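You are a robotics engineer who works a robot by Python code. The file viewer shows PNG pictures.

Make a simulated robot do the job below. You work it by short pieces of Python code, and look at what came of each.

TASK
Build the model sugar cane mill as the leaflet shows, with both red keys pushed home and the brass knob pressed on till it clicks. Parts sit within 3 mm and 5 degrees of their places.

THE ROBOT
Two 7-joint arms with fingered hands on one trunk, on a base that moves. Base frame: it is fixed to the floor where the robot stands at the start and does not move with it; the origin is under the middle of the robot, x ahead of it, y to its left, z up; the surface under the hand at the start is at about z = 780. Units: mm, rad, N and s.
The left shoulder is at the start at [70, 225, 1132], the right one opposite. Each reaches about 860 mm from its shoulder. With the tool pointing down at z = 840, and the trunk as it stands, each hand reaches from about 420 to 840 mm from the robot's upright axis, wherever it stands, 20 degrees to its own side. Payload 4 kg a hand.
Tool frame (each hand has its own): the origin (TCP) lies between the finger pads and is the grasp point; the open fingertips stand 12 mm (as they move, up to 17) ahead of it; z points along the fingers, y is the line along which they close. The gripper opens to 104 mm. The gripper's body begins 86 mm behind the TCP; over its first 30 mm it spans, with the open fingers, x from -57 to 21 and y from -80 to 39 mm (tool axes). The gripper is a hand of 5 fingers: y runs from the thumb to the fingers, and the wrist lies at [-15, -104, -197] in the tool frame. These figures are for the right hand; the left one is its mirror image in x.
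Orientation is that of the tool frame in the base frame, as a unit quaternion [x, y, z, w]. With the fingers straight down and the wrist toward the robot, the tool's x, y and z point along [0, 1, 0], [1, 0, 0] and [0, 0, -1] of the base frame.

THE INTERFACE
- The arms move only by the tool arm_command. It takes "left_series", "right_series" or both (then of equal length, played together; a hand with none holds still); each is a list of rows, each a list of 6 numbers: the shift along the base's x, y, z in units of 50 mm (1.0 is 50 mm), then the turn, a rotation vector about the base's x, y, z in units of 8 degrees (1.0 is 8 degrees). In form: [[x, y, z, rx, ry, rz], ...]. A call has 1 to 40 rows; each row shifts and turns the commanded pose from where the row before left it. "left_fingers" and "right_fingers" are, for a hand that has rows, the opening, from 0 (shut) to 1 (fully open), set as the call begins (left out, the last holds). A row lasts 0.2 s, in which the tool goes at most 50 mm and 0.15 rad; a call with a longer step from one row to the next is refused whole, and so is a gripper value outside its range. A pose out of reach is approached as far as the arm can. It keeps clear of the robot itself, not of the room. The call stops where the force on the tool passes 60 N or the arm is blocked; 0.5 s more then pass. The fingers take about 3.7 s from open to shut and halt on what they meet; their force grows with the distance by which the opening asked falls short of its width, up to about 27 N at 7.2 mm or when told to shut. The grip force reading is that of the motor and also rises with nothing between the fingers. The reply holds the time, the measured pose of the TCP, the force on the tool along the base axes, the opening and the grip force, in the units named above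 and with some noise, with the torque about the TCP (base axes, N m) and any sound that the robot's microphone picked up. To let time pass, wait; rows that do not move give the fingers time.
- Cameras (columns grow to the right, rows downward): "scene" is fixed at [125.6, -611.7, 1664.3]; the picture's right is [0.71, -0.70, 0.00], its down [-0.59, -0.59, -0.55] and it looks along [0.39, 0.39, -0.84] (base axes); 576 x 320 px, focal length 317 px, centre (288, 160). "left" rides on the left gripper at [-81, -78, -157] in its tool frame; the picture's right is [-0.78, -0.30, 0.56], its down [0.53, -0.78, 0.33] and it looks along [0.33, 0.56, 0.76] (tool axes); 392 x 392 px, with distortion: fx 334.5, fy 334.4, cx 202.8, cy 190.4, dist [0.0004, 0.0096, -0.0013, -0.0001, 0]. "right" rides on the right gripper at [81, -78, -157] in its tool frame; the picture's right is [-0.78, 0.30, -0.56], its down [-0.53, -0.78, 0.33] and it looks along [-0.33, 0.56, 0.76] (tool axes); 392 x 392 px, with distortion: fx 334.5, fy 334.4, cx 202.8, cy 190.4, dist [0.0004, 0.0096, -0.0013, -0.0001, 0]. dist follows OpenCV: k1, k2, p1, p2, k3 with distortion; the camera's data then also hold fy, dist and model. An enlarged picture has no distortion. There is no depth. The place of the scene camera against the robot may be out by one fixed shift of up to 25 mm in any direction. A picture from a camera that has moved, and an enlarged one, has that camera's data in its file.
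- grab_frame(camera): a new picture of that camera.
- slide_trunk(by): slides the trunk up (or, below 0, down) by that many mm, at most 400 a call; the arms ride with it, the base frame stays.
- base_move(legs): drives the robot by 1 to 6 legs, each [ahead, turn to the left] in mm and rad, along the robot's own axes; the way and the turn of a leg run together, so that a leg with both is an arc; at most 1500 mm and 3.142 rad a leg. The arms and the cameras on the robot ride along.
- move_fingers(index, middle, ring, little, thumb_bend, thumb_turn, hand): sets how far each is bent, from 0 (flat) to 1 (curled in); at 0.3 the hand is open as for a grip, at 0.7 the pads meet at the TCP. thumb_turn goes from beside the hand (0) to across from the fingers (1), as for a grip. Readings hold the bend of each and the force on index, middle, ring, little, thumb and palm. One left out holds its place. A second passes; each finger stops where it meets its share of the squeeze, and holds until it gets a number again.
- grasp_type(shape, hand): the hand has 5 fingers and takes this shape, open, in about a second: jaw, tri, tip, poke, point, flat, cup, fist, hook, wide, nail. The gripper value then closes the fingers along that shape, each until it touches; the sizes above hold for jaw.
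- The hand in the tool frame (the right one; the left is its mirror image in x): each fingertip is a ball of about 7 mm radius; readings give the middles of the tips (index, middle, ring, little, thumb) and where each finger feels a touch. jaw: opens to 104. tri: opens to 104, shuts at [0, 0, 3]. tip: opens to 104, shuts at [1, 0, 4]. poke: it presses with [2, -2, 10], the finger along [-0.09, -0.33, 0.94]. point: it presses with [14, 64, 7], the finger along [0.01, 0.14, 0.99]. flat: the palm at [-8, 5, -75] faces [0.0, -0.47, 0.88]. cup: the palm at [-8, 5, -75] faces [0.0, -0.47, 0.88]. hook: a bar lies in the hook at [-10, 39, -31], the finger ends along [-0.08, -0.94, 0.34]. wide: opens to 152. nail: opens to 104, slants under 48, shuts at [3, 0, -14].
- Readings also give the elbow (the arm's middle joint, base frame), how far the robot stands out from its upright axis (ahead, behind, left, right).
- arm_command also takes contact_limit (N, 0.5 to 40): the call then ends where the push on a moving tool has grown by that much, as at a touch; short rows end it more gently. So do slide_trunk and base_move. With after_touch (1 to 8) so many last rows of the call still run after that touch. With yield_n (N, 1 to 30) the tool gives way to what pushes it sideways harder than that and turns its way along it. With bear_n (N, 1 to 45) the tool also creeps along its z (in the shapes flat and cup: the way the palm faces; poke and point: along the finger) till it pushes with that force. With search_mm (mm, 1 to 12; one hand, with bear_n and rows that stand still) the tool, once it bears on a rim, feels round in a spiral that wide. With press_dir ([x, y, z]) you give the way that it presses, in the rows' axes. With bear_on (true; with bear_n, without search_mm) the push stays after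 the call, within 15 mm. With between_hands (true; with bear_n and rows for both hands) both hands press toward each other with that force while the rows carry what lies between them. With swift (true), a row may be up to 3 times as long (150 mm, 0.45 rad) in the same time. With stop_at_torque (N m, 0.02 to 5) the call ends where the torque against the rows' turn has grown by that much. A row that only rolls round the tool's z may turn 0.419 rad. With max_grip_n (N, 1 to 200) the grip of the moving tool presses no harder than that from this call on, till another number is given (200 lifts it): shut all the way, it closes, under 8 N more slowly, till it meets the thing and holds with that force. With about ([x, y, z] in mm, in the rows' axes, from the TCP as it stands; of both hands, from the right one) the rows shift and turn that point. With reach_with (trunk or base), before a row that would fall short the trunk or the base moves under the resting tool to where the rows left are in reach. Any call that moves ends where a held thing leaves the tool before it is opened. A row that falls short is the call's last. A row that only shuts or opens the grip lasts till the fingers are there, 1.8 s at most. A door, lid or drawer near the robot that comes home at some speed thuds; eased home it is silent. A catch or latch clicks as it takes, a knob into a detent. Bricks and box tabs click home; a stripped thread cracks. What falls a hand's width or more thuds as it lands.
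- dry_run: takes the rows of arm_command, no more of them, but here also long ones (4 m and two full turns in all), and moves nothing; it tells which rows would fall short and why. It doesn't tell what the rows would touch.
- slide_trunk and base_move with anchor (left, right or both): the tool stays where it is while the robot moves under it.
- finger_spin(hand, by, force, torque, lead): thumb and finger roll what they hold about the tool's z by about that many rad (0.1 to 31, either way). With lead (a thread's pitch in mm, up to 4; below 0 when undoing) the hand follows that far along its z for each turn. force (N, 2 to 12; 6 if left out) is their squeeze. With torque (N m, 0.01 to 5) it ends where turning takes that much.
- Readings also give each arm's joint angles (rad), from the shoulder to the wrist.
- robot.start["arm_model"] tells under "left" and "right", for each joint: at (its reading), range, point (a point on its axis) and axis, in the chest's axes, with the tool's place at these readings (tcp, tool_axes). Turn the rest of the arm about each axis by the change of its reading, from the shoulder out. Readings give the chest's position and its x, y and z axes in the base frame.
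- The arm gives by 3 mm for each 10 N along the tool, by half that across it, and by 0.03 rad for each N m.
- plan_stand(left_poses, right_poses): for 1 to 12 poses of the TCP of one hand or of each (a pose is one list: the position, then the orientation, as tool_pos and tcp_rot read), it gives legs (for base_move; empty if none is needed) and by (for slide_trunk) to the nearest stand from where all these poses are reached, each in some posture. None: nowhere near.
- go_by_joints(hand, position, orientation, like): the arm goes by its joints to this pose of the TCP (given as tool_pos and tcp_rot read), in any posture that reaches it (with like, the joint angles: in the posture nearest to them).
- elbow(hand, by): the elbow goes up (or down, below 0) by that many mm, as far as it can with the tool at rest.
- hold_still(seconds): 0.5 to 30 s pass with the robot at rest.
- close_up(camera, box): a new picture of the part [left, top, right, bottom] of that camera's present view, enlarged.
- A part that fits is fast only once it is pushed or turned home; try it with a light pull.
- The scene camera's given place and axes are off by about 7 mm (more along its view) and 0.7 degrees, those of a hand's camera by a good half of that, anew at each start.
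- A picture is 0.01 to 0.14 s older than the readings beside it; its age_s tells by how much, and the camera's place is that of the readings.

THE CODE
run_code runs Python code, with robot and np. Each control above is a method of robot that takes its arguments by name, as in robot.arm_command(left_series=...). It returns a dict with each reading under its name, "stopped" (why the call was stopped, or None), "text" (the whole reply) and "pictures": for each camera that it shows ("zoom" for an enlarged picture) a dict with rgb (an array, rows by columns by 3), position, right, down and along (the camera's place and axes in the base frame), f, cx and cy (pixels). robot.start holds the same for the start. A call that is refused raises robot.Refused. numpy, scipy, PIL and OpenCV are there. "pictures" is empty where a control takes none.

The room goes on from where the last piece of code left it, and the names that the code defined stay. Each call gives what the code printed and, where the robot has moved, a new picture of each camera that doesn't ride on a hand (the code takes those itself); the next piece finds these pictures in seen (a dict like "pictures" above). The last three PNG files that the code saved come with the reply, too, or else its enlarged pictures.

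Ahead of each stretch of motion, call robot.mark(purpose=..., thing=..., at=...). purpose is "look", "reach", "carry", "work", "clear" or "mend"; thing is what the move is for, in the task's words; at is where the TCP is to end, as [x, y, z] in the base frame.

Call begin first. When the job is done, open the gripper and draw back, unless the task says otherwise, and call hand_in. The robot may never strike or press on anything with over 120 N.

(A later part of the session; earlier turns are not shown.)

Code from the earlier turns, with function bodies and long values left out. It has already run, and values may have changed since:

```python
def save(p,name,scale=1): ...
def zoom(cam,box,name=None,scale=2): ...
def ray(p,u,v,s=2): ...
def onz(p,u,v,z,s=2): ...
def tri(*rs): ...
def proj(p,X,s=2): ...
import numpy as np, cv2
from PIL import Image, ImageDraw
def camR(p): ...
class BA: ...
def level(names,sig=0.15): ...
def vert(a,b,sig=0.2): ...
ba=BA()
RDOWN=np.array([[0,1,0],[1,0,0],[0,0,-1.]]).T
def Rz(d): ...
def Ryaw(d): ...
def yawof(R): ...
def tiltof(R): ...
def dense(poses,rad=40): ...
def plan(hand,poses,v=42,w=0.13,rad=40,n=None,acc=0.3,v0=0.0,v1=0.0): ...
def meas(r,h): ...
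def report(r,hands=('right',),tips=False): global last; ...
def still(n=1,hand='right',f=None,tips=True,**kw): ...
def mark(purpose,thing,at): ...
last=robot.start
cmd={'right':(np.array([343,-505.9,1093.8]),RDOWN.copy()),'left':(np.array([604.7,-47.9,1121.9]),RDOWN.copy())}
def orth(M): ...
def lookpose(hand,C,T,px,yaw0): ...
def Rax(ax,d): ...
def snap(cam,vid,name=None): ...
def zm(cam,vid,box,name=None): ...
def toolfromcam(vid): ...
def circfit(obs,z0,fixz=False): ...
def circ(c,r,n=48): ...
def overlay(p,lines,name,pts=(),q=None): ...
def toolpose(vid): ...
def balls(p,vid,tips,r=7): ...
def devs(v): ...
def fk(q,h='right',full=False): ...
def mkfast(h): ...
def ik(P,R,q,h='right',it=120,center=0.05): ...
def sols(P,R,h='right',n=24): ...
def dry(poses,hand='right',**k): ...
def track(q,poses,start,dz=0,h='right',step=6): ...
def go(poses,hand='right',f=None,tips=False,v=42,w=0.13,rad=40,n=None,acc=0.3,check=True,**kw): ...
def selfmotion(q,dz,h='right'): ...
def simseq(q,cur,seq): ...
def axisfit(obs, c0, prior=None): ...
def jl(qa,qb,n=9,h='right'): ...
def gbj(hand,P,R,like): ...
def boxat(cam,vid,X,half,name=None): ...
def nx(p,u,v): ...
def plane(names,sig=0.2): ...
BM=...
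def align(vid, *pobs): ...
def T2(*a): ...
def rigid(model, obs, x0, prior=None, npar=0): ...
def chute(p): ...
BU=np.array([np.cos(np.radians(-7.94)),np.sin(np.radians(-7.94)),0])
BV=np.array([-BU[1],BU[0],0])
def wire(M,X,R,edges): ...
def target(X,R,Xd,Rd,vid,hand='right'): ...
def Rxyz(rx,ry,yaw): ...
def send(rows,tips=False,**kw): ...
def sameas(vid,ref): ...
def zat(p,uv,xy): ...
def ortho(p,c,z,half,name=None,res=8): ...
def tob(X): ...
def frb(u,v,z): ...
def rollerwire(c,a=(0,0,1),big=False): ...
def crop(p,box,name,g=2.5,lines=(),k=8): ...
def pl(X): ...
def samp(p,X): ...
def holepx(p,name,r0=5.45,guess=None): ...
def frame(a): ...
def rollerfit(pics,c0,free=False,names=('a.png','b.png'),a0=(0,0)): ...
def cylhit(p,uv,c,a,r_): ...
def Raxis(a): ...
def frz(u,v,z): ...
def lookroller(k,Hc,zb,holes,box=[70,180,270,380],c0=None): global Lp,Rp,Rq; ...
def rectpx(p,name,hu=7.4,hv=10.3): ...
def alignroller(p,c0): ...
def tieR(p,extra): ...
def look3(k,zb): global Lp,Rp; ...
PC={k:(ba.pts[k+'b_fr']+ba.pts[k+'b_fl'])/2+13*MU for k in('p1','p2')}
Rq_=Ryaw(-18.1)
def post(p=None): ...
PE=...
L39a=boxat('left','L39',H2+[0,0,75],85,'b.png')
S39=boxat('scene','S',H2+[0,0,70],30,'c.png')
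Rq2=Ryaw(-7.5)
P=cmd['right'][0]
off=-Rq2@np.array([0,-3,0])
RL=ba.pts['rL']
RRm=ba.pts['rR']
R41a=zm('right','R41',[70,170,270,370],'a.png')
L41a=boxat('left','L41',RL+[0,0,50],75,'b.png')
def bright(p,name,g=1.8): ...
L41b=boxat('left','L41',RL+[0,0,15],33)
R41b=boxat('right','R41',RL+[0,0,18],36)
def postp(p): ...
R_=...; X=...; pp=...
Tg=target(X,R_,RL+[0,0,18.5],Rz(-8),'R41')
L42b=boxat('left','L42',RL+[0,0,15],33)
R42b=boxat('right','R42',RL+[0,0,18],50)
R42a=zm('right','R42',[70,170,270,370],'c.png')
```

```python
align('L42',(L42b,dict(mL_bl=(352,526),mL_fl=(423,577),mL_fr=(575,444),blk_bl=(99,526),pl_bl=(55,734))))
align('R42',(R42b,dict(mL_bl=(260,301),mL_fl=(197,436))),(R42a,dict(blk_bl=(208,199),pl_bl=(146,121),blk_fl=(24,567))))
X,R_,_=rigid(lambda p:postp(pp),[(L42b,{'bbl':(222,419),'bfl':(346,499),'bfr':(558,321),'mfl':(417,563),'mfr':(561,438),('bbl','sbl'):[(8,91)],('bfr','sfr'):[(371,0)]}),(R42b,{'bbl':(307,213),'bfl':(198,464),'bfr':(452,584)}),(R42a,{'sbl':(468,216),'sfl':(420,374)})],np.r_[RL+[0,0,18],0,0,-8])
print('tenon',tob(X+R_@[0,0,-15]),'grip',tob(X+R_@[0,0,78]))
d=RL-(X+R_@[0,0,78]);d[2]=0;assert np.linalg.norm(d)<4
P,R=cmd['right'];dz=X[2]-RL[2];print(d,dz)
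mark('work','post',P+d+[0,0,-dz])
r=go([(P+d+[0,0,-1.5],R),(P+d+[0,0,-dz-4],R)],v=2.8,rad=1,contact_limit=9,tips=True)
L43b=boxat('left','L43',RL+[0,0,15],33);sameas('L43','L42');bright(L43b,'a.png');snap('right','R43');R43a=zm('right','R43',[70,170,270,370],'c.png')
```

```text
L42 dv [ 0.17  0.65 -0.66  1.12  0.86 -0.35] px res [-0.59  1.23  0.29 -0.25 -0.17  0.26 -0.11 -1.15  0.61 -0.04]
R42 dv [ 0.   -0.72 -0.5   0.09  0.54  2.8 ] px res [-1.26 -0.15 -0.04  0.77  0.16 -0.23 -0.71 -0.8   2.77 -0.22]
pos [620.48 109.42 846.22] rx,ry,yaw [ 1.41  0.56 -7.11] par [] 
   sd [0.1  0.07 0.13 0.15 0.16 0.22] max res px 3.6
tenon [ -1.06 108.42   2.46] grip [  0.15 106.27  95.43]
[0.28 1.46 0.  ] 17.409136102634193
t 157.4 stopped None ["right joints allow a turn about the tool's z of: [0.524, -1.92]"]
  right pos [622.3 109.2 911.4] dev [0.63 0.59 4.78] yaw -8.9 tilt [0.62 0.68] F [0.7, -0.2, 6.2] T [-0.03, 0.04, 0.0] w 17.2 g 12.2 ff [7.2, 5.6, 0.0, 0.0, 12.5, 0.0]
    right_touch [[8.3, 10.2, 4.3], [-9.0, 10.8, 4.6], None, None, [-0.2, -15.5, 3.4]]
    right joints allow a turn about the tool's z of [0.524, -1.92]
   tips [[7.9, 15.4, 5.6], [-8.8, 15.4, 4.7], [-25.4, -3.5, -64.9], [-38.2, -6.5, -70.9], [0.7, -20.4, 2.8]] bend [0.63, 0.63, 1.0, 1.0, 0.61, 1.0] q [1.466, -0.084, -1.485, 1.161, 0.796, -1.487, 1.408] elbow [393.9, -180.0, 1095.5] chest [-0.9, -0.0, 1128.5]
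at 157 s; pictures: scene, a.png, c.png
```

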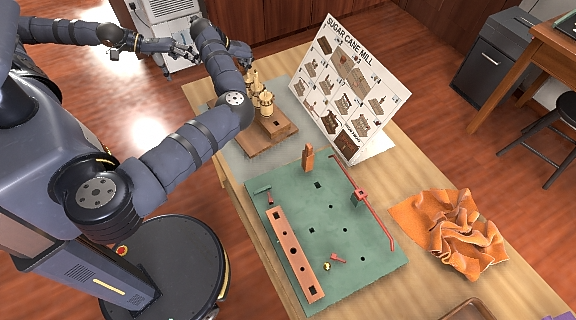

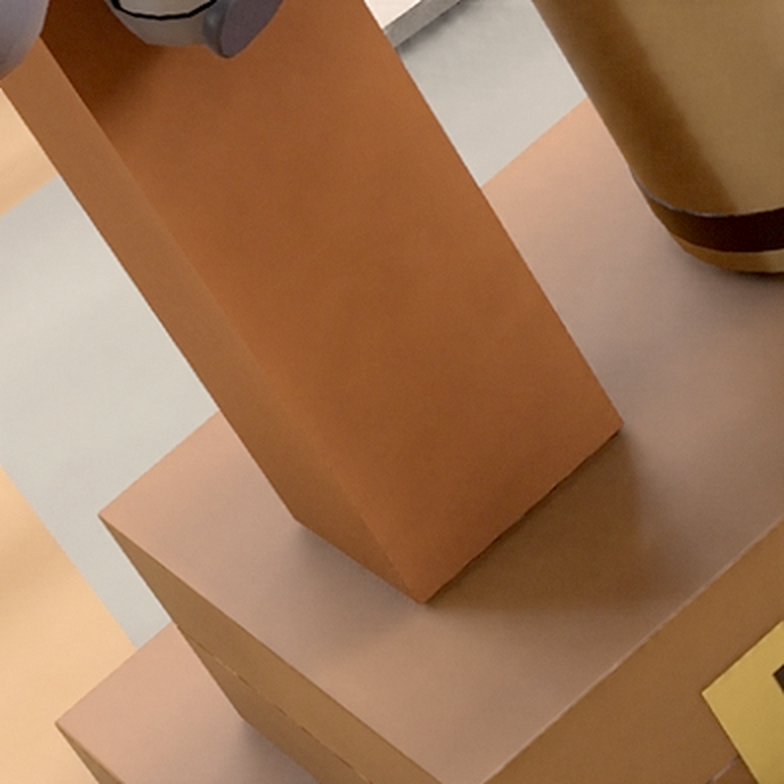

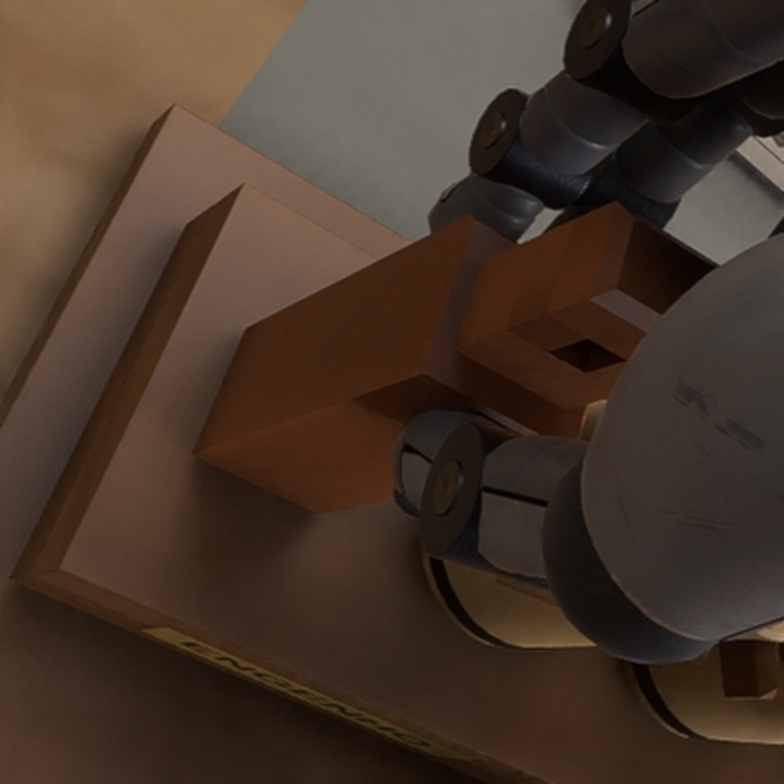

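```python
P,R=cmd['right']
mark('clear','post',P+[0,0,95])
r=send({'right':[[0,0,3.5/50,0,0,0]]+[[0.]*6]*3},right_fingers=48/104)
P,R=cmd['right'];bias=np.array([0.9,1.0,0.4])
G=np.r_[PC['p1'][:2],880.0]-Rq_@np.array([0,-2.9,0])
mark('reach','post',G)
r=go([(P+[0,0,95],R),([570,-30,1005],Ryaw(-8)),([G[0],G[1],958],Rq_),(G-bias,Rq_)],rad=25,tips=True,f=54)
R44=snap('right','R44');devs('R44');R44a=zm('right','R44',[90,170,280,360])
overlay(R44a,wire(post(),PC['p1'],Rz(-18.1),PE[:6]),'a.png')
L44a=boxat('left','L44',frb(0,60,70),90,'b.png');sameas('L44','L42');S44=boxat('scene','S',frb(0,30,70),30,'c.png')
```

```text
t 158.7 stopped None ["right joints allow a turn about the tool's z of: [0.524, -1.92]"]
  right pos [622.2 109.5 911.2] dev [0.53 0.89 1.08] yaw -8.8 tilt [0.21 0.63] F [0.8, -0.3, -0.6] T [0.0, 0.0, 0.01] w 47.3 g 0.0 ff [0.0, 0.0, 0.0, 0.1, 0.0, 0.0]
    right_mean force [0.2, -0.1, 0.46]
    right joints allow a turn about the tool's z of [0.524, -1.92]
t 162.5 stopped None ["right joints allow a turn about the tool's z of: [1.92, -3.84]"]
  right pos [ 553.1 -287.6  878.9] dev [-1.35  1.25 -0.7 ] yaw -18.0 tilt [-0.12 -0.23] F [-1.0, 0.0, 0.0] T [-0.03, 0.01, 0.0] w 53.4 g 0.1 ff [0.0, 0.0, 0.0, 0.0, 0.1, 0.0]
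    right joints allow a turn about the tool's z of [1.92, -3.84]
   tips [[8.5, 34.2, 4.2], [-8.4, 33.8, 4.6], [-24.6, -7.0, -55.9], [-35.8, -7.9, -61.2], [0.4, -34.8, 3.4]] bend [0.49, 0.49, 0.95, 0.96, 0.5, 1.0] q [1.452, 1.058, -1.58, 1.974, 0.843, -1.311, 1.346] elbow [246.5, -506.7, 1106.9] chest [0.2, -1.1, 1125.6]
R44 cam-cmd [-0.39  2.02 -1.6 ] [-3.17  4.5  -2.04] meas-cmd [-1.35  1.25 -0.7 ] [-3.97  2.06  2.11]
at 163 s; pictures: scene, a.png, b.png, c.png
```

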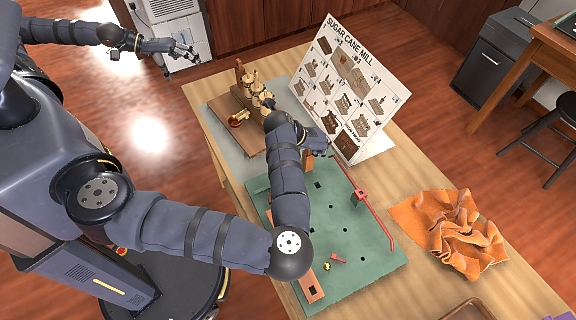

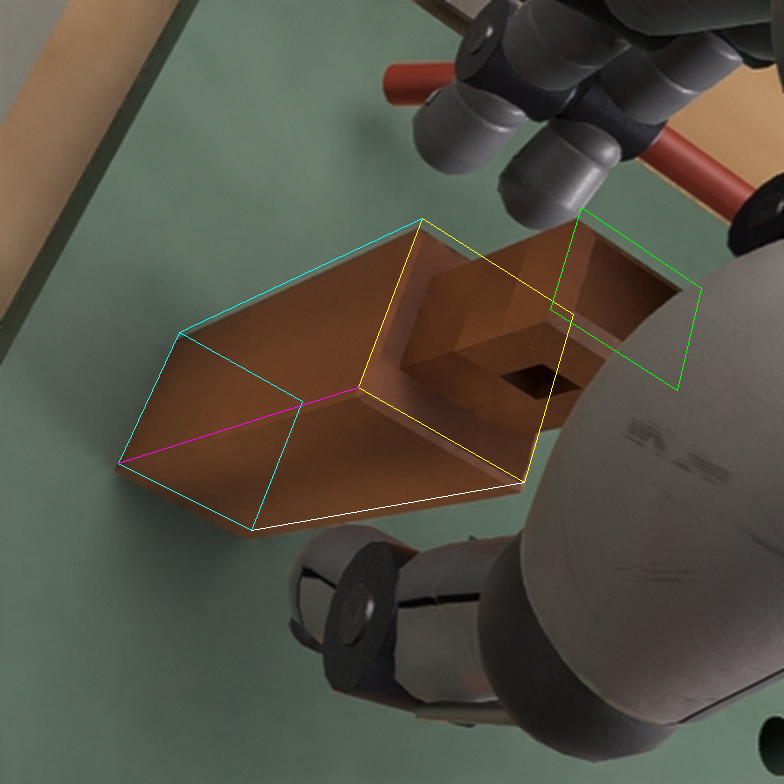

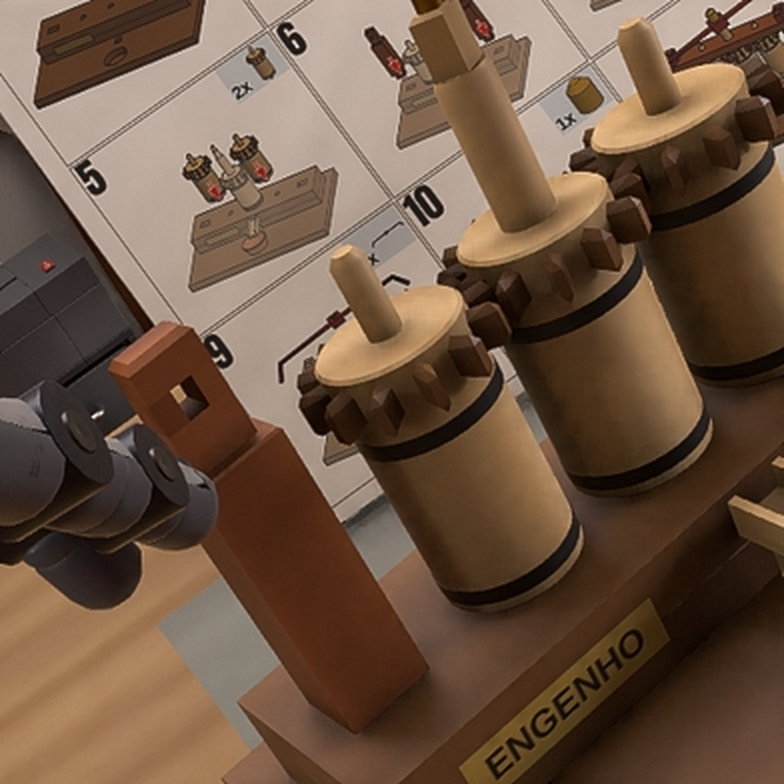

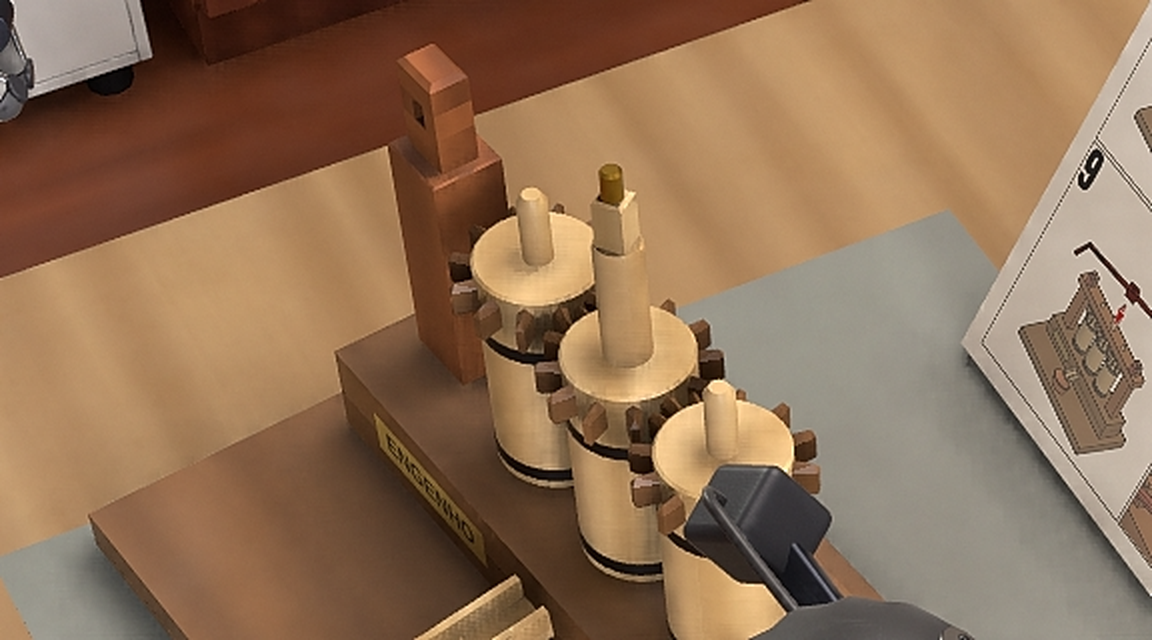

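```python
X,R_,_=rigid(post,[(R44a,{'bfl':(114,470),'bfr':(247,539),'bbl':(177,340),'sfl':(357,396),'sbl':(422,228),'sfr':(522,493)})],np.r_[PC['p1'],0,0,-18],prior=lambda x:[x[3]/.3,x[4]/.3,(x[2]-799.6)/1])
tp,R=toolpose('R44');t=R.T@(X+R_@[0,0,78]-tp);print('in tool',t)
corr=R@np.array([t[0],t[1]+2.8,0]);print(corr);assert np.linalg.norm(corr)<4
r=send({'right':[list(map(float,np.r_[corr/50,0,0,0]))]+[[0.]*6]*8},tips=True,right_fingers=0.0,max_grip_n=12)
ff=r['right_finger forces'];assert 15<r['right_grip_width']<24 and min(ff[0],ff[1])>3
Rq2=Ryaw(-8.7);P=cmd['right'][0];off=-Rq2@np.array([0,-3,0])-np.array([1.5,1,0])
mark('carry','post',frz(0,-108,910)+off)
r=go([(P+[0,0,62],Rq_),(frz(0,-125,942)+off,Rq2),(frz(0,-108,932.5)+off,Rq2)],v=28,acc=0.15,rad=25,tips=True)
R45=snap('right','R45');devs('R45');R45a=zm('right','R45',[60,150,290,380]);bright(R45a,'a.png',1.5)
L45b=boxat('left','L45',RRm+[0,0,40],50);bright(L45b,'b.png',1.5);sameas('L45','L42');S45=boxat('scene','S',RRm+[0,0,50],27,'c.png')
```

```text
pos [ 551.17 -286.55  799.48] rx,ry,yaw [  0.22   0.04 -18.72] par [] 
   sd [0.19 0.33 0.66 0.15 0.13 0.33] max res px 1.1
in tool [-0.91 -2.69  0.54]
[-0.18 -0.9   0.  ]
t 166.1 stopped None ["right joints allow a turn about the tool's z of: [1.92, -3.84]"]
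  right pos [ 553.9 -289.5  880.5] dev [-0.36  0.25  0.9 ] yaw -18.0 tilt [-0.12 -0.23] F [0.5, -0.5, 0.2] T [-0.01, 0.01, -0.01] w 18.7 g 11.9 ff [6.6, 5.2, 0.0, 0.0, 11.9, 0.0]
    right_mean force [-0.16, -0.21, -0.05]
    right_touch [[9.2, 12.0, 3.9], [-7.2, 11.3, 3.1], None, None, [1.5, -14.3, 3.4]]
    right joints allow a turn about the tool's z of [1.92, -3.84]
   tips [[8.4, 16.4, 4.0], [-8.2, 16.4, 4.1], [-24.1, -4.6, -64.8], [-37.3, -5.9, -71.1], [1.0, -18.7, 2.8]] bend [0.62, 0.63, 1.0, 1.0, 0.62, 1.0] q [1.454, 1.061, -1.578, 1.974, 0.846, -1.311, 1.342] elbow [243.3, -504.5, 1105.9] chest [0.0, -1.2, 1125.6]
t 169.5 stopped None ["right joints allow a turn about the tool's z of: [2.443, -2.793]"]
  right pos [ 593.9 -105.8  932.9] dev [0.95 0.35 0.4 ] yaw -9.2 tilt [-0.26 -0.22] F [0.1, 0.2, 0.2] T [-0.01, -0.02, 0.01] w 18.7 g 12.3 ff [6.6, 5.0, 0.0, 0.0, 11.7, 0.1]
    right_touch [[9.1, 11.7, 3.7], [-7.6, 12.4, 4.5], None, None, [0.9, -13.8, 2.6]]
    right joints allow a turn about the tool's z of [2.443, -2.793]
   tips [[8.4, 16.4, 4.0], [-8.2, 16.4, 4.1], [-24.1, -4.6, -64.8], [-37.3, -5.9, -71.1], [1.0, -18.7, 2.8]] bend [0.62, 0.63, 1.0, 1.0, 0.62, 1.0] q [1.539, 0.567, -1.525, 1.773, 0.92, -1.478, 1.381] elbow [358.5, -386.6, 1121.4] chest [1.0, -1.6, 1129.5]
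R45 cam-cmd [ 0.04  0.49 -1.08] [-4.12  5.57 -8.6 ] meas-cmd [0.95 0.35 0.4 ] [-3.91  4.55 -8.21]
at 170 s; pictures: scene, a.png, b.png, c.png
```

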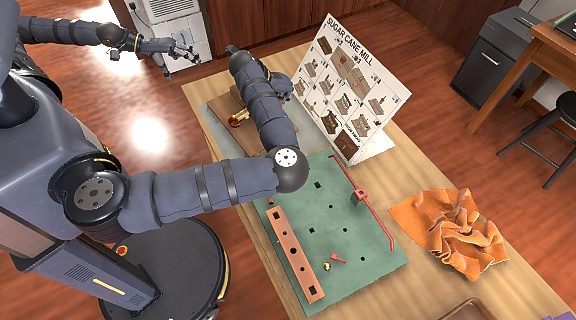

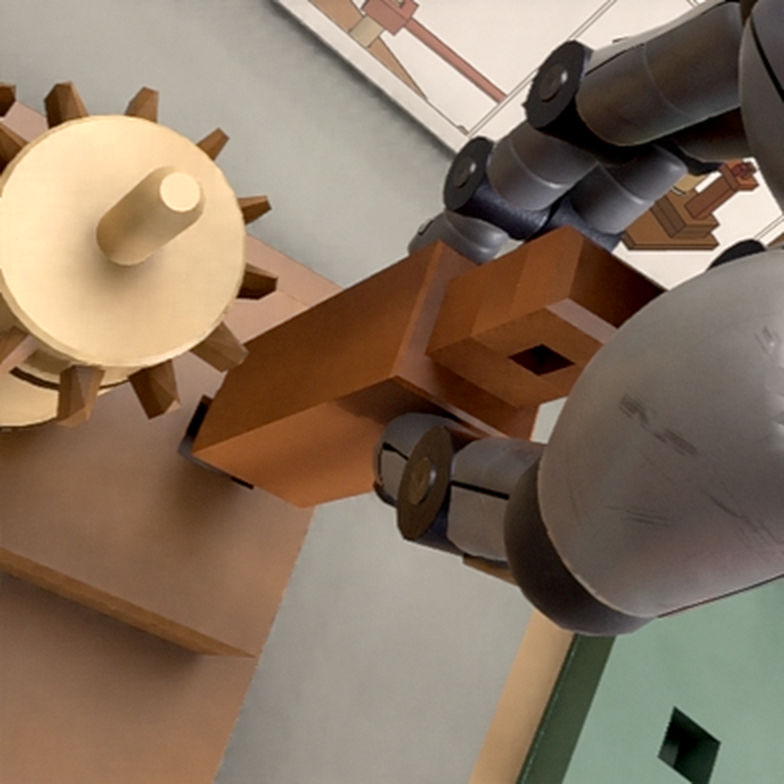

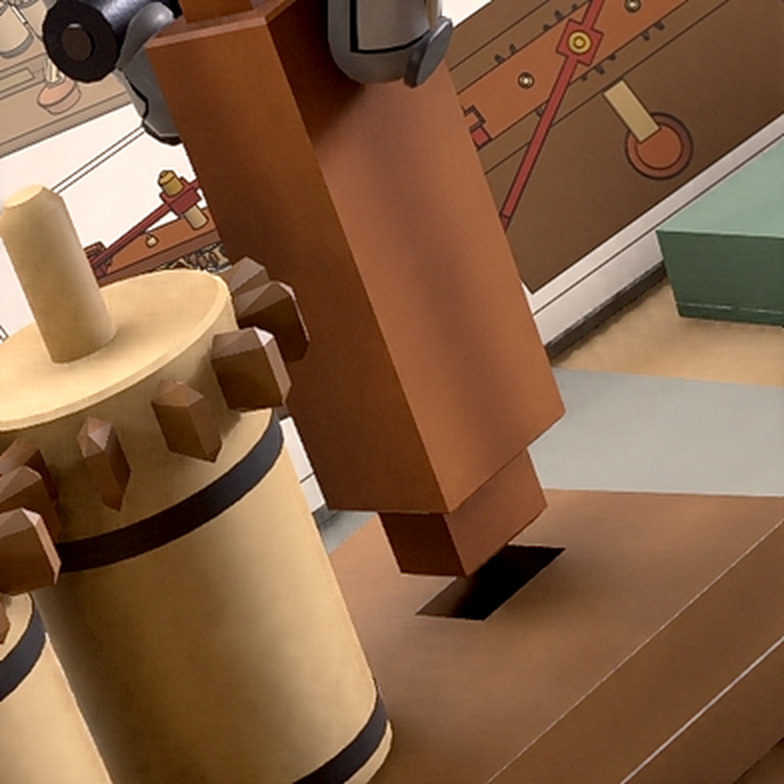

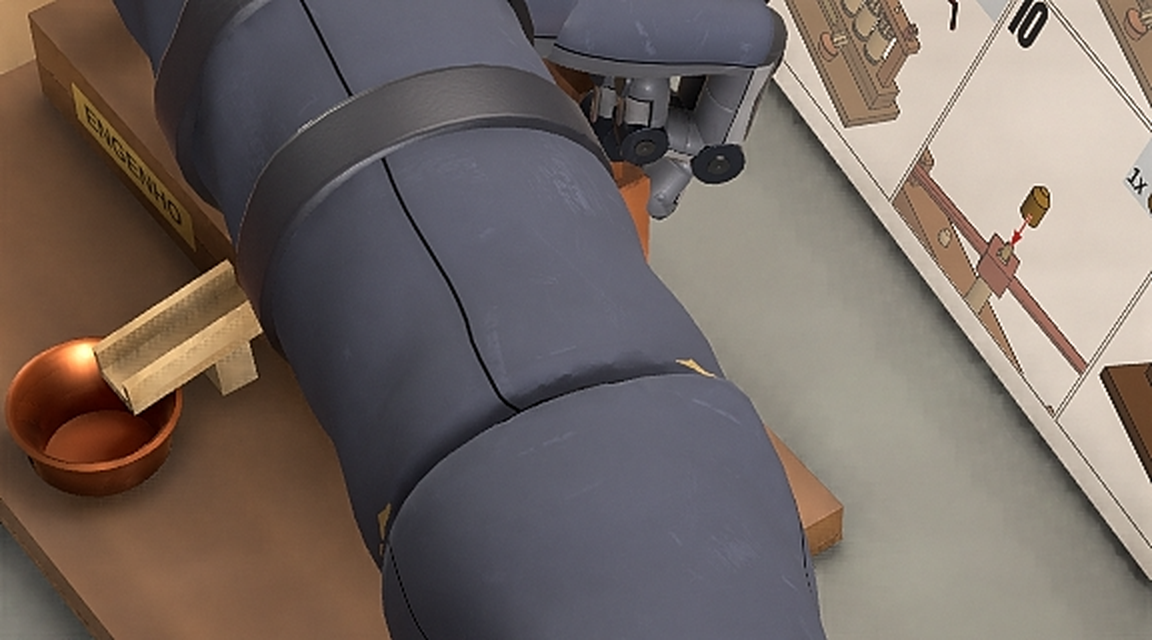

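```python
align('L39',(L39a,dict(tipC=(259,102),tipL=(180,398),mR_bl=(720,402))))
ba.pts['tipR']=T2(L39a,(487,157),S39,(666,323))
align('L45',(L45b,dict(mR_bl=(413,615),mR_fl=(484,621),mR_fr=(567,547),tipR=(25,195))))
align('R45',(R45a,dict(mR_bl=(204,395),mR_fl=(176,452),mR_fr=(251,491),blk_fr=(257,657),tipR=(179,191))))
X,R_,_=rigid(lambda p:postp(pp),[(L45b,{'bbl':(329,509),'bfl':(446,513),'bfr':(567,411),'mfl':(466,576),'mfr':(547,506),'mbl':(401,573),'sbl':(147,43),'sfl':(266,22),('bfr','sfr'):[(470,140)]}),(R45a,{'bfl':(191,454),'bfr':(302,508),'sbl':(440,240),'sfl':(393,376)})],np.r_[RRm+[0,0,22],0,0,-8])
print('tenon',tob(X+R_@[0,0,-15]),'grip',tob(X+R_@[0,0,78]),tob(RRm))
```

```text
L39 dv [ 0.21 -0.26 -0.45  2.    0.22  1.5 ] px res [-1.16 -0.51  1.88 -0.27 -0.71  1.03]
    [599.65 -48.65 935.8 ] [0.09, 0.09]
L45 dv [-0.22  0.65 -0.77  0.12  3.99 -0.49] px res [ 0.65 -0.87  0.34 -0.61  0.14  1.12 -0.97  0.53]
R45 dv [ 1.18 -0.27  0.81 -0.1  -0.57  1.33] px res [-1.63 -0.43 -0.55  1.52  1.17 -0.56  0.63 -0.36  0.42 -0.38]
pos [ 592.14 -104.7   852.45] rx,ry,yaw [ 0.12  1.7  -8.71] par [] 
   sd [0.18 0.22 0.17 0.15 0.15 0.42] max res px 3.3
tenon [   0.21 -107.94    8.69] grip [   2.97 -107.74  101.65] [  -0.25 -107.94    0.01]
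at 170 s; pictures: none, as the robot has not moved
```

```python
Tg=target(X,R_,RRm+[0.3,0,20],Rz(-8),'R45');print(Tg[0]-cmd['right'][0])
mark('work','post',Tg[0]+[0,0,-20])
r=go([Tg,(Tg[0]+[0,0,-23],Tg[1])],v=2.8,w=0.015,rad=1,contact_limit=9,tips=True)
L46b=boxat('left','L46',RRm+[0,0,40],50);bright(L46b,'b.png',1.5);sameas('L46','L45');snap('right','R46');R46a=zm('right','R46',[60,150,290,380]);bright(R46a,'a.png',1.5)
```

```text
[-2.96  0.25 -3.64]
t 172.5 stopped None ["right joints allow a turn about the tool's z of: [2.094, -3.665]"]
  right pos [ 591.  -104.8  909.4] dev [1.01 1.1  3.54] yaw -8.2 tilt [ 1.68 -0.36] F [-0.4, -0.1, 5.9] T [0.01, 0.04, 0.02] w 19.2 g 12.2 ff [7.1, 5.5, 0.0, 0.0, 12.7, 0.0]
    right_touch [[8.8, 11.7, 3.7], [-9.6, 12.0, 3.2], None, None, [1.4, -14.5, 2.8]]
    right joints allow a turn about the tool's z of [2.094, -3.665]
   tips [[8.4, 16.4, 4.0], [-9.6, 15.9, 3.1], [-24.8, -3.8, -65.0], [-37.3, -5.9, -71.1], [1.0, -18.7, 2.8]] bend [0.62, 0.63, 1.0, 1.0, 0.62, 1.0] q [1.492, 0.578, -1.55, 1.801, 0.834, -1.44, 1.412] elbow [356.0, -388.6, 1108.9] chest [0.2, -0.1, 1129.0]
at 173 s; pictures: scene, b.png, a.png
```

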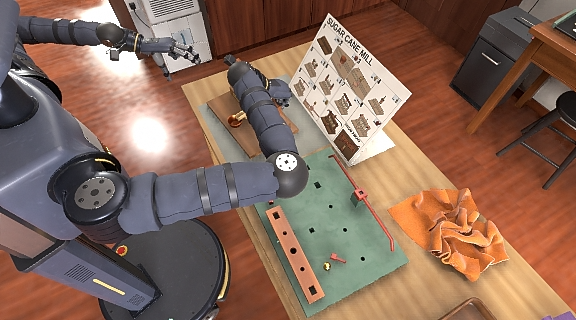

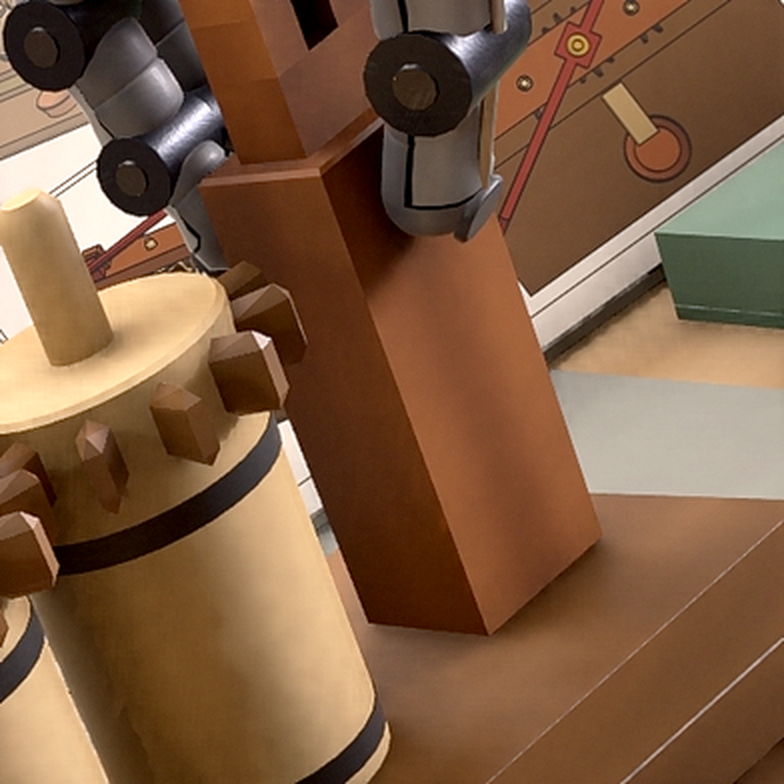

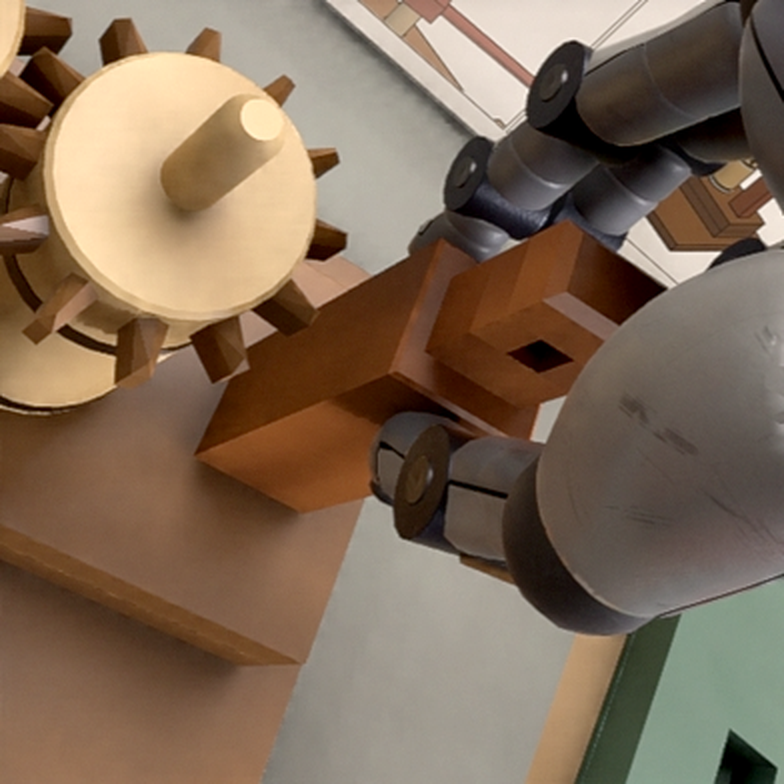

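```python
P,R=cmd['right']
mark('clear','post',P+[0,0,60])
r=send({'right':[[0,0,3/50,0,0,0]]+[[0.]*6]*3},right_fingers=48/104)
P,R=cmd['right'];bias=np.array([0.3,0.7,0.2])
bv=(ba.pts['bm_lb']+ba.pts['bm_lf']-ba.pts['bm_rb']-ba.pts['bm_rf']);bv/=np.linalg.norm(bv);bu=np.cross(bv,[0,0,1]);bu/=np.linalg.norm(bu);bn=np.cross(bu,bv);Rbm=np.stack([bu,bv,bn],1)
for k in BM:print(k,Rbm.T@(ba.pts[k]-ba.pts['bm_h2']))
Rg=Rbm@RDOWN;G=ba.pts['bm_h2']-6*bn-Rg@np.array([0,-2.3,3.4]);print(G,yawof(Rg))
mark('reach','beam',G)
r=go([(P+[0,0,65],R),([G[0]+15,G[1]+10,885],Rg),(G-bias,Rg)],rad=25,tips=True,f=68)
R47=snap('right','R47');devs('R47');R47a=zm('right','R47',[90,170,280,360])
def beam(p=None):
    M={}
    for n,(i,j) in dict(bl=(1,1),br=(1,-1),fl=(-1,1),fr=(-1,-1)).items():
        M['t'+n]=[21.8*i,132*j,0];M['b'+n]=[21.8*i,132*j,-12]
        for s_,v0 in(('L',108),('R',-108)):M[s_+n]=[7.8*i,v0+10.6*j,0]
    M.update(h1=[0,52,0],h2=[0,0,0],h3=[0,-52,0]);return M
BE=['tfl tfr tbr tbl tfl','bfl bfr bbr bbl bfl','Lfl Lfr Lbr Lbl Lfl','Rfl Rfr Rbr Rbl Rfl']
overlay(R47,wire(beam(),ba.pts['bm_h2'],Rbm,BE),'a.png',pts=[ba.pts['bm_h2'],ba.pts['bm_h1']]);save(R47a,'b.png',2)
L47a=boxat('left','L47',frb(0,0,90),105);sameas('L47','L42');S47=boxat('scene','S',frb(0,0,80),34,'c.png')
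```

```text
t 173.8 stopped None ["right joints allow a turn about the tool's z of: [2.094, -3.665]"]
  right pos [ 590.7 -104.9  909.2] dev [0.71 1.   0.34] yaw -8.0 tilt [ 1.58 -0.6 ] F [-0.5, -0.2, -0.5] T [-0.01, 0.01, 0.01] w 47.5 g 0.1 ff [0.0, 0.0, 0.1, 0.2, 0.1, 0.0]
    right_mean force [0.16, -0.4, 0.32]
    right joints allow a turn about the tool's z of [2.094, -3.665]
bm_lb [ 21.67 131.99  -0.01]
bm_h2 [0. 0. 0.]
bm_h3 [  0.25 -52.01   0.02]
bm_rb [  21.54 -132.44    0.02]
bm_rf [ -21.86 -132.06   -0.03]
bmR_a [ -7.71 -97.45   0.03]
bmR_b [  7.85 -97.55   0.02]
bmR_c [   7.98 -118.87   -0.01]
bmR_d [  -7.47 -118.87    0.02]
bm_h1 [-0.01 52.23  0.01]
bm_lf [-22.   131.92  -0.  ]
bmL_a [ -7.81 118.86   0.01]
bmL_b [  7.8  118.87   0.01]
bmL_c [ 7.86 97.72  0.02]
bmL_d [-7.72 97.68  0.02]
[ 330.69 -450.56  818.28] -18.328496540270052
t 177.6 stopped None ["right joints allow a turn about the tool's z of: [1.92, -0.349]"]
  right pos [ 331.9 -451.   819.6] dev [1.51 0.26 1.52] yaw -18.3 tilt [0.94 3.79] F [-0.4, 0.1, 0.3] T [0.0, 0.03, -0.02] w 66.3 g 0.1 ff [0.0, 0.0, 0.1, 0.1, 0.0, 0.0]
    right joints allow a turn about the tool's z of [1.92, -0.349]
   tips [[9.5, 41.0, 4.5], [-9.2, 41.1, 4.4], [-25.0, -6.7, -54.8], [-36.7, -8.0, -61.8], [0.4, -41.6, 3.4]] bend [0.44, 0.44, 0.95, 0.96, 0.45, 0.99] q [1.349, 1.979, -1.871, 2.323, 0.689, -0.688, 1.11] elbow [-41.4, -532.9, 1149.0] chest [-0.1, 0.4, 1129.4]
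R47 cam-cmd [0.93 0.73 0.09] [-0.71  8.12 -2.42] meas-cmd [1.51 0.26 1.52] [-1.6   6.03  0.25]
at 178 s; pictures: scene, a.png, b.png, c.png
```

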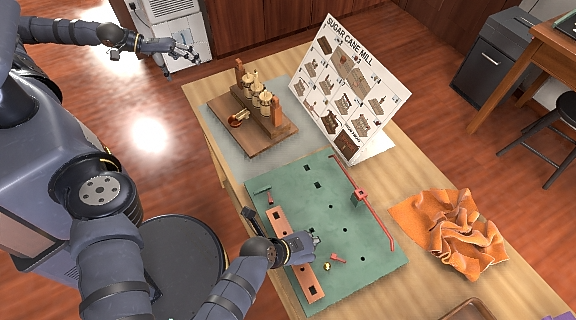

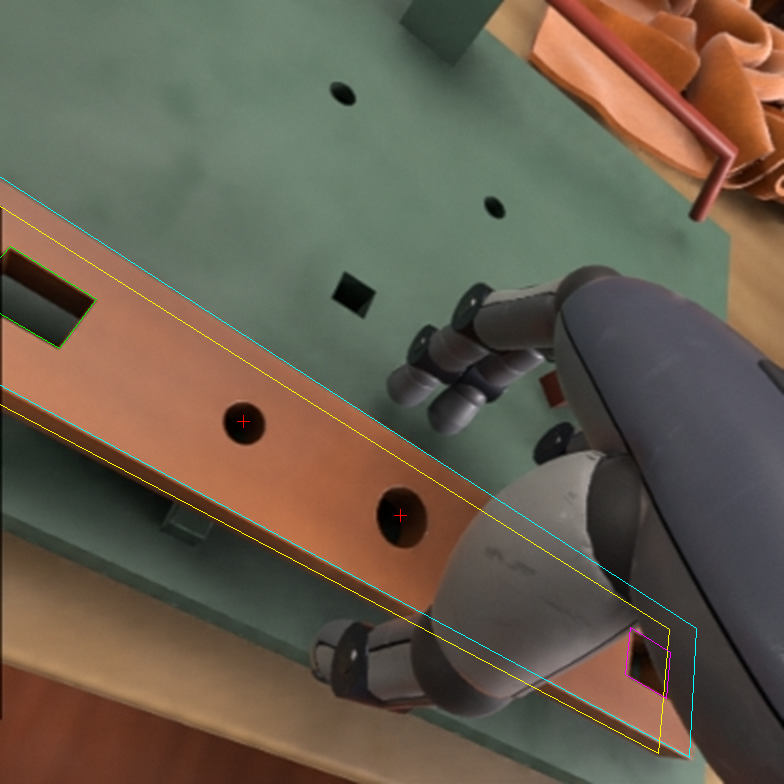

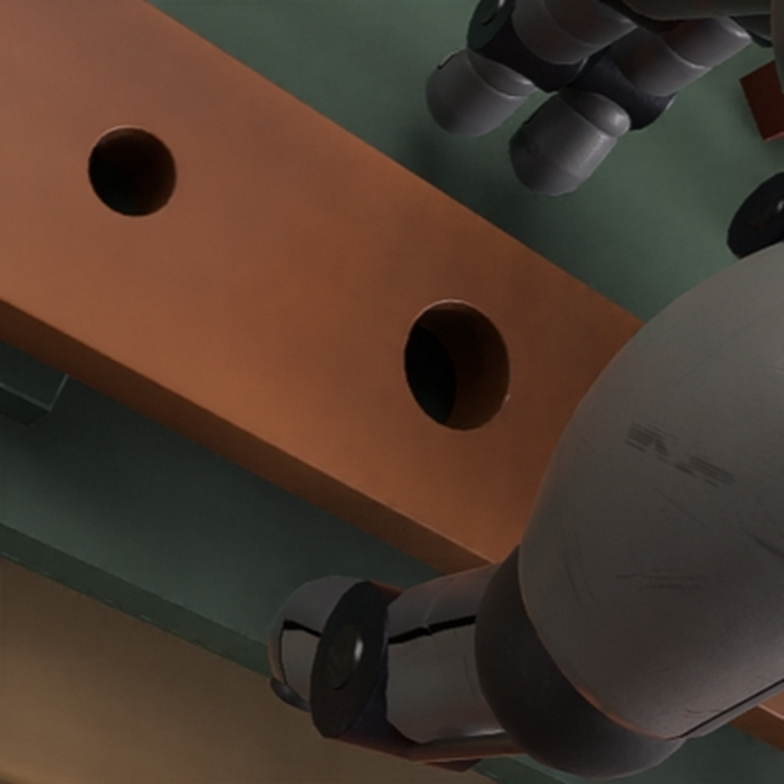

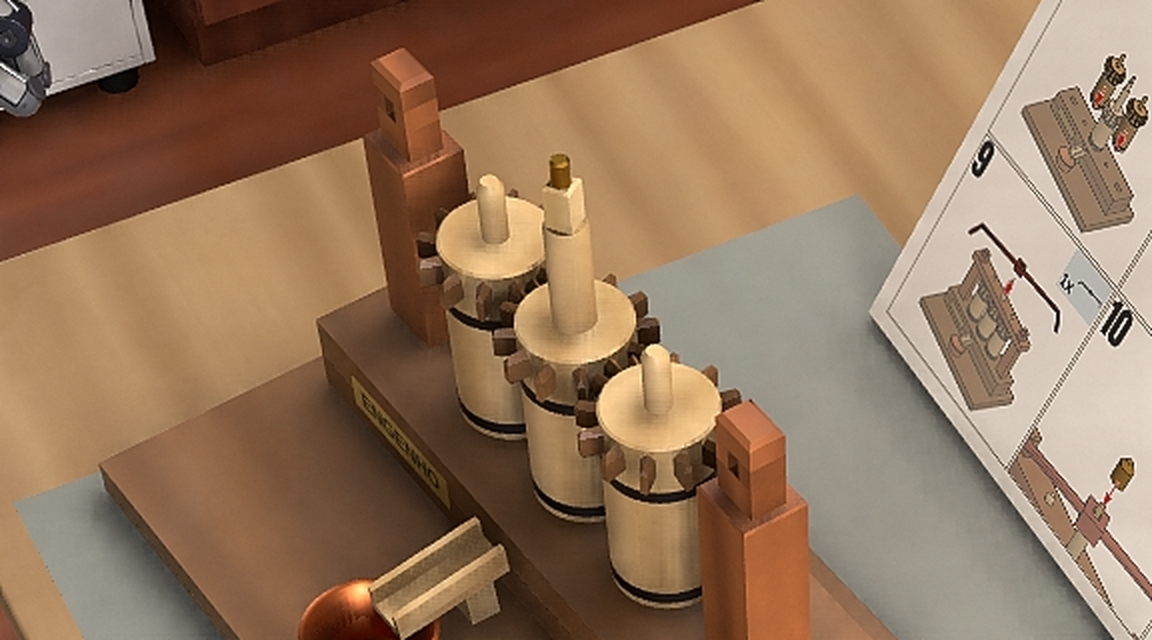

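```python
r=still(1,f=0,max_grip_n=12)
print(last['right_finger forces'], last['right_grip_width'], last['right_contact_force'])
```

```text
t 179.9 stopped None ["right joints allow a turn about the tool's z of: [1.92, -0.349]"]
  right pos [ 332.1 -450.9  820. ] dev [1.71 0.36 1.92] yaw -18.3 tilt [0.94 3.79] F [-0.4, 0.3, 0.2] T [0.0, -0.01, -0.02] w 37.1 g 11.9 ff [6.4, 5.6, 0.1, 0.0, 11.9, 0.0]
    right_mean force [-0.04, -0.04, -0.18]
    right_touch [[7.7, 17.2, 4.3], [-8.7, 17.6, 2.6], None, None, [0.2, -26.8, 2.7]]
    right joints allow a turn about the tool's z of [1.92, -0.349]
   tips [[7.9, 22.1, 3.0], [-8.5, 22.2, 2.9], [-25.0, -6.7, -61.1], [-36.7, -7.7, -67.2], [-0.6, -32.4, 3.3]] bend [0.59, 0.59, 0.99, 1.0, 0.55, 1.0] q [1.349, 1.979, -1.871, 2.325, 0.689, -0.689, 1.11] elbow [-42.8, -534.5, 1147.9] chest [-0.3, 0.4, 1129.4]
[6.4, 5.6, 0.1, 0.0, 11.9, 0.0] 37.1 [-0.4, 0.3, 0.2]
at 180 s; pictures: scene
```

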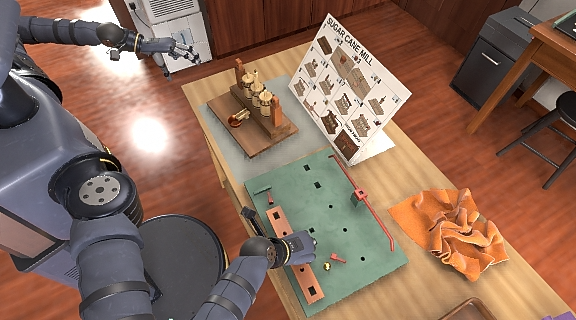

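```python
p=snap('right','R48','a.png')
P0,R0=cmd['right']
Rm=Ryaw(-8)
PH=frz(4.7,0,1003)
poses=[(P0+np.array([0,0,14]),R0),(P0+np.array([6,6,55]),Ryaw(-17)),(np.array([450,-330,940.]),Ryaw(-13)),(np.array([585,-140,1003.]),Rm),(PH,Rm),(frz(4.7,0,997),Rm)]
print(dry(poses,v=30,acc=0.15,rad=25))
print(track(last['right_joint angles'],poses,cmd['right']))
rows=plan('right',poses,v=30,acc=0.15,rad=25)
print(type(rows), len(rows))
from scipy.spatial.transform import Rotation as Rot
def simrows(rows,start):
    P,R=start[0].copy(),start[1].copy(); out=[]
    for r in rows:
        r=np.array(r); P=P+r[:3]*50; R=Rot.from_rotvec(np.radians(8)*r[3:]).as_matrix()@R; out.append((P.copy(),R.copy()))
    return out
try:
    for P,R in simrows(rows,cmd['right']):
        e=P+R@np.array([132,-4.7,9]); print(P.round(0), 'left end',tob(e).round(0), e[2].round(0))
except Exception as ex: print(ex, rows)
```

```text
28 every row is in reach
True
(array([ 1.63,  0.25, -1.47,  1.5 ,  0.99, -1.57,  1.36]), np.float64(0.09), np.float64(0.002), array([ 394., -286., 1155.]))
<class 'list'> 28
[ 330. -451.  820.] left end [-191. -356.   -8.] 821.0
[ 330. -451.  827.] left end [-191. -356.   -1.] 827.0
[ 331. -450.  838.] left end [-191. -355.    8.] 837.0
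[ 333. -448.  853.] left end [-190. -353.   20.] 848.0
[ 339. -442.  870.] left end [-187. -346.   33.] 862.0
[ 353. -429.  883.] left end [-177. -331.   45.] 874.0
[ 371. -411.  893.] left end [-163. -310.   55.] 884.0
[ 389. -391.  904.] left end [-149. -288.   67.] 895.0
[ 408. -372.  915.] left end [-134. -267.   78.] 906.0
[ 427. -353.  926.] left end [-120. -245.   89.] 917.0
[ 446. -334.  937.] left end [-106. -223.   99.] 928.0
[ 463. -312.  946.] left end [ -93. -199.  108.] 937.0
[ 479. -289.  954.] left end [ -81. -174.  116.] 945.0
[ 495. -266.  961.] left end [ -70. -149.  123.] 952.0
[ 511. -244.  969.] left end [ -58. -125.  131.] 960.0
[ 528. -221.  976.] left end [ -47. -100.  138.] 967.0
[ 544. -198.  984.] left end [-35. -75. 146.] 975.0
[ 560. -175.  991.] left end [-24. -50. 154.] 982.0
[ 576. -152.  999.] left end [-13. -25. 161.] 990.0
[ 587. -126. 1003.] left end [ -6.   3. 165.] 994.0
[ 593.  -97. 1003.] left end [ -4.  31. 165.] 994.0
[ 598.  -70. 1003.] left end [ -3.  59. 165.] 994.0
[ 602.  -47. 1003.] left end [ -2.  82. 165.] 994.0
[ 605.  -29. 1003.] left end [ -1. 101. 165.] 994.0
[ 608.  -14. 1003.] left end [ -1. 116. 165.] 994.0
[ 610.   -3. 1002.] left end [ -0. 127. 164.] 993.0
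[611.   2. 999.] left end [  0. 132. 162.] 990.0
[611.   2. 997.] left end [  0. 132. 159.] 988.0
at 180 s; pictures: scene, a.png
```

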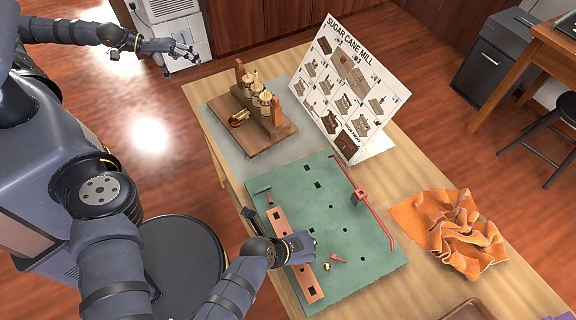

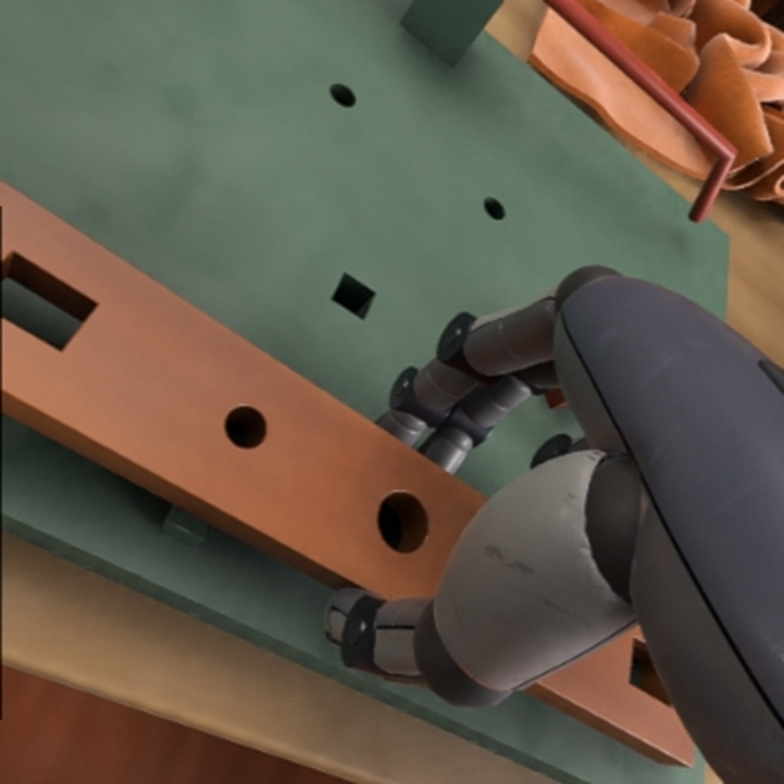

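```python
posesA=[(P0+np.array([0,0,14]),R0),(P0+np.array([6,6,55]),Ryaw(-17)),(np.array([450,-330,940.]),Ryaw(-13)),(np.array([530,-190,990.]),Ryaw(-10))]
posesB=[(np.array([570,-70,1002.]),Rm),(frz(4.7,0,1002),Rm),(frz(4.7,0,997),Rm)]
print(track(last['right_joint angles'],posesA+posesB,cmd['right']))
print(dry(posesA+posesB,v=30,acc=0.15,rad=25))
mark('carry','beam',frz(4.7,0,923.3))
r=go(posesA,v=30,acc=0.15,rad=25,tips=True)
p=snap('right','R49','a.png')
```

```text
(array([ 1.63,  0.25, -1.47,  1.5 ,  0.99, -1.57,  1.36]), np.float64(0.09), np.float64(0.001), array([ 394., -286., 1155.]))
27 every row is in reach
True
t 184.4 stopped None ["right joints allow a turn about the tool's z of: [2.269, -3.84]"]
  right pos [ 529.2 -189.9  992.4] dev [-0.8  0.1  2.4] yaw -10.1 tilt [-0.13 -0.56] F [0.6, -0.1, -0.9] T [0.02, -0.02, -0.01] w 36.5 g 11.9 ff [6.2, 5.2, 0.1, 0.1, 11.3, 0.1]
    right_touch [[8.2, 16.8, 4.6], [-9.3, 16.7, 4.5], None, None, [-0.1, -27.2, 3.0]]
    right joints allow a turn about the tool's z of [2.269, -3.84]
   tips [[7.9, 22.1, 3.0], [-9.8, 22.5, 4.2], [-25.1, -5.0, -66.3], [-36.5, -6.0, -71.2], [-0.6, -32.4, 3.3]] bend [0.59, 0.59, 1.0, 1.0, 0.55, 1.0] q [1.613, 0.867, -1.419, 2.066, 1.051, -1.587, 1.33] elbow [297.4, -464.8, 1140.3] chest [0.6, -0.2, 1128.8]
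at 184 s; pictures: scene, a.png
```

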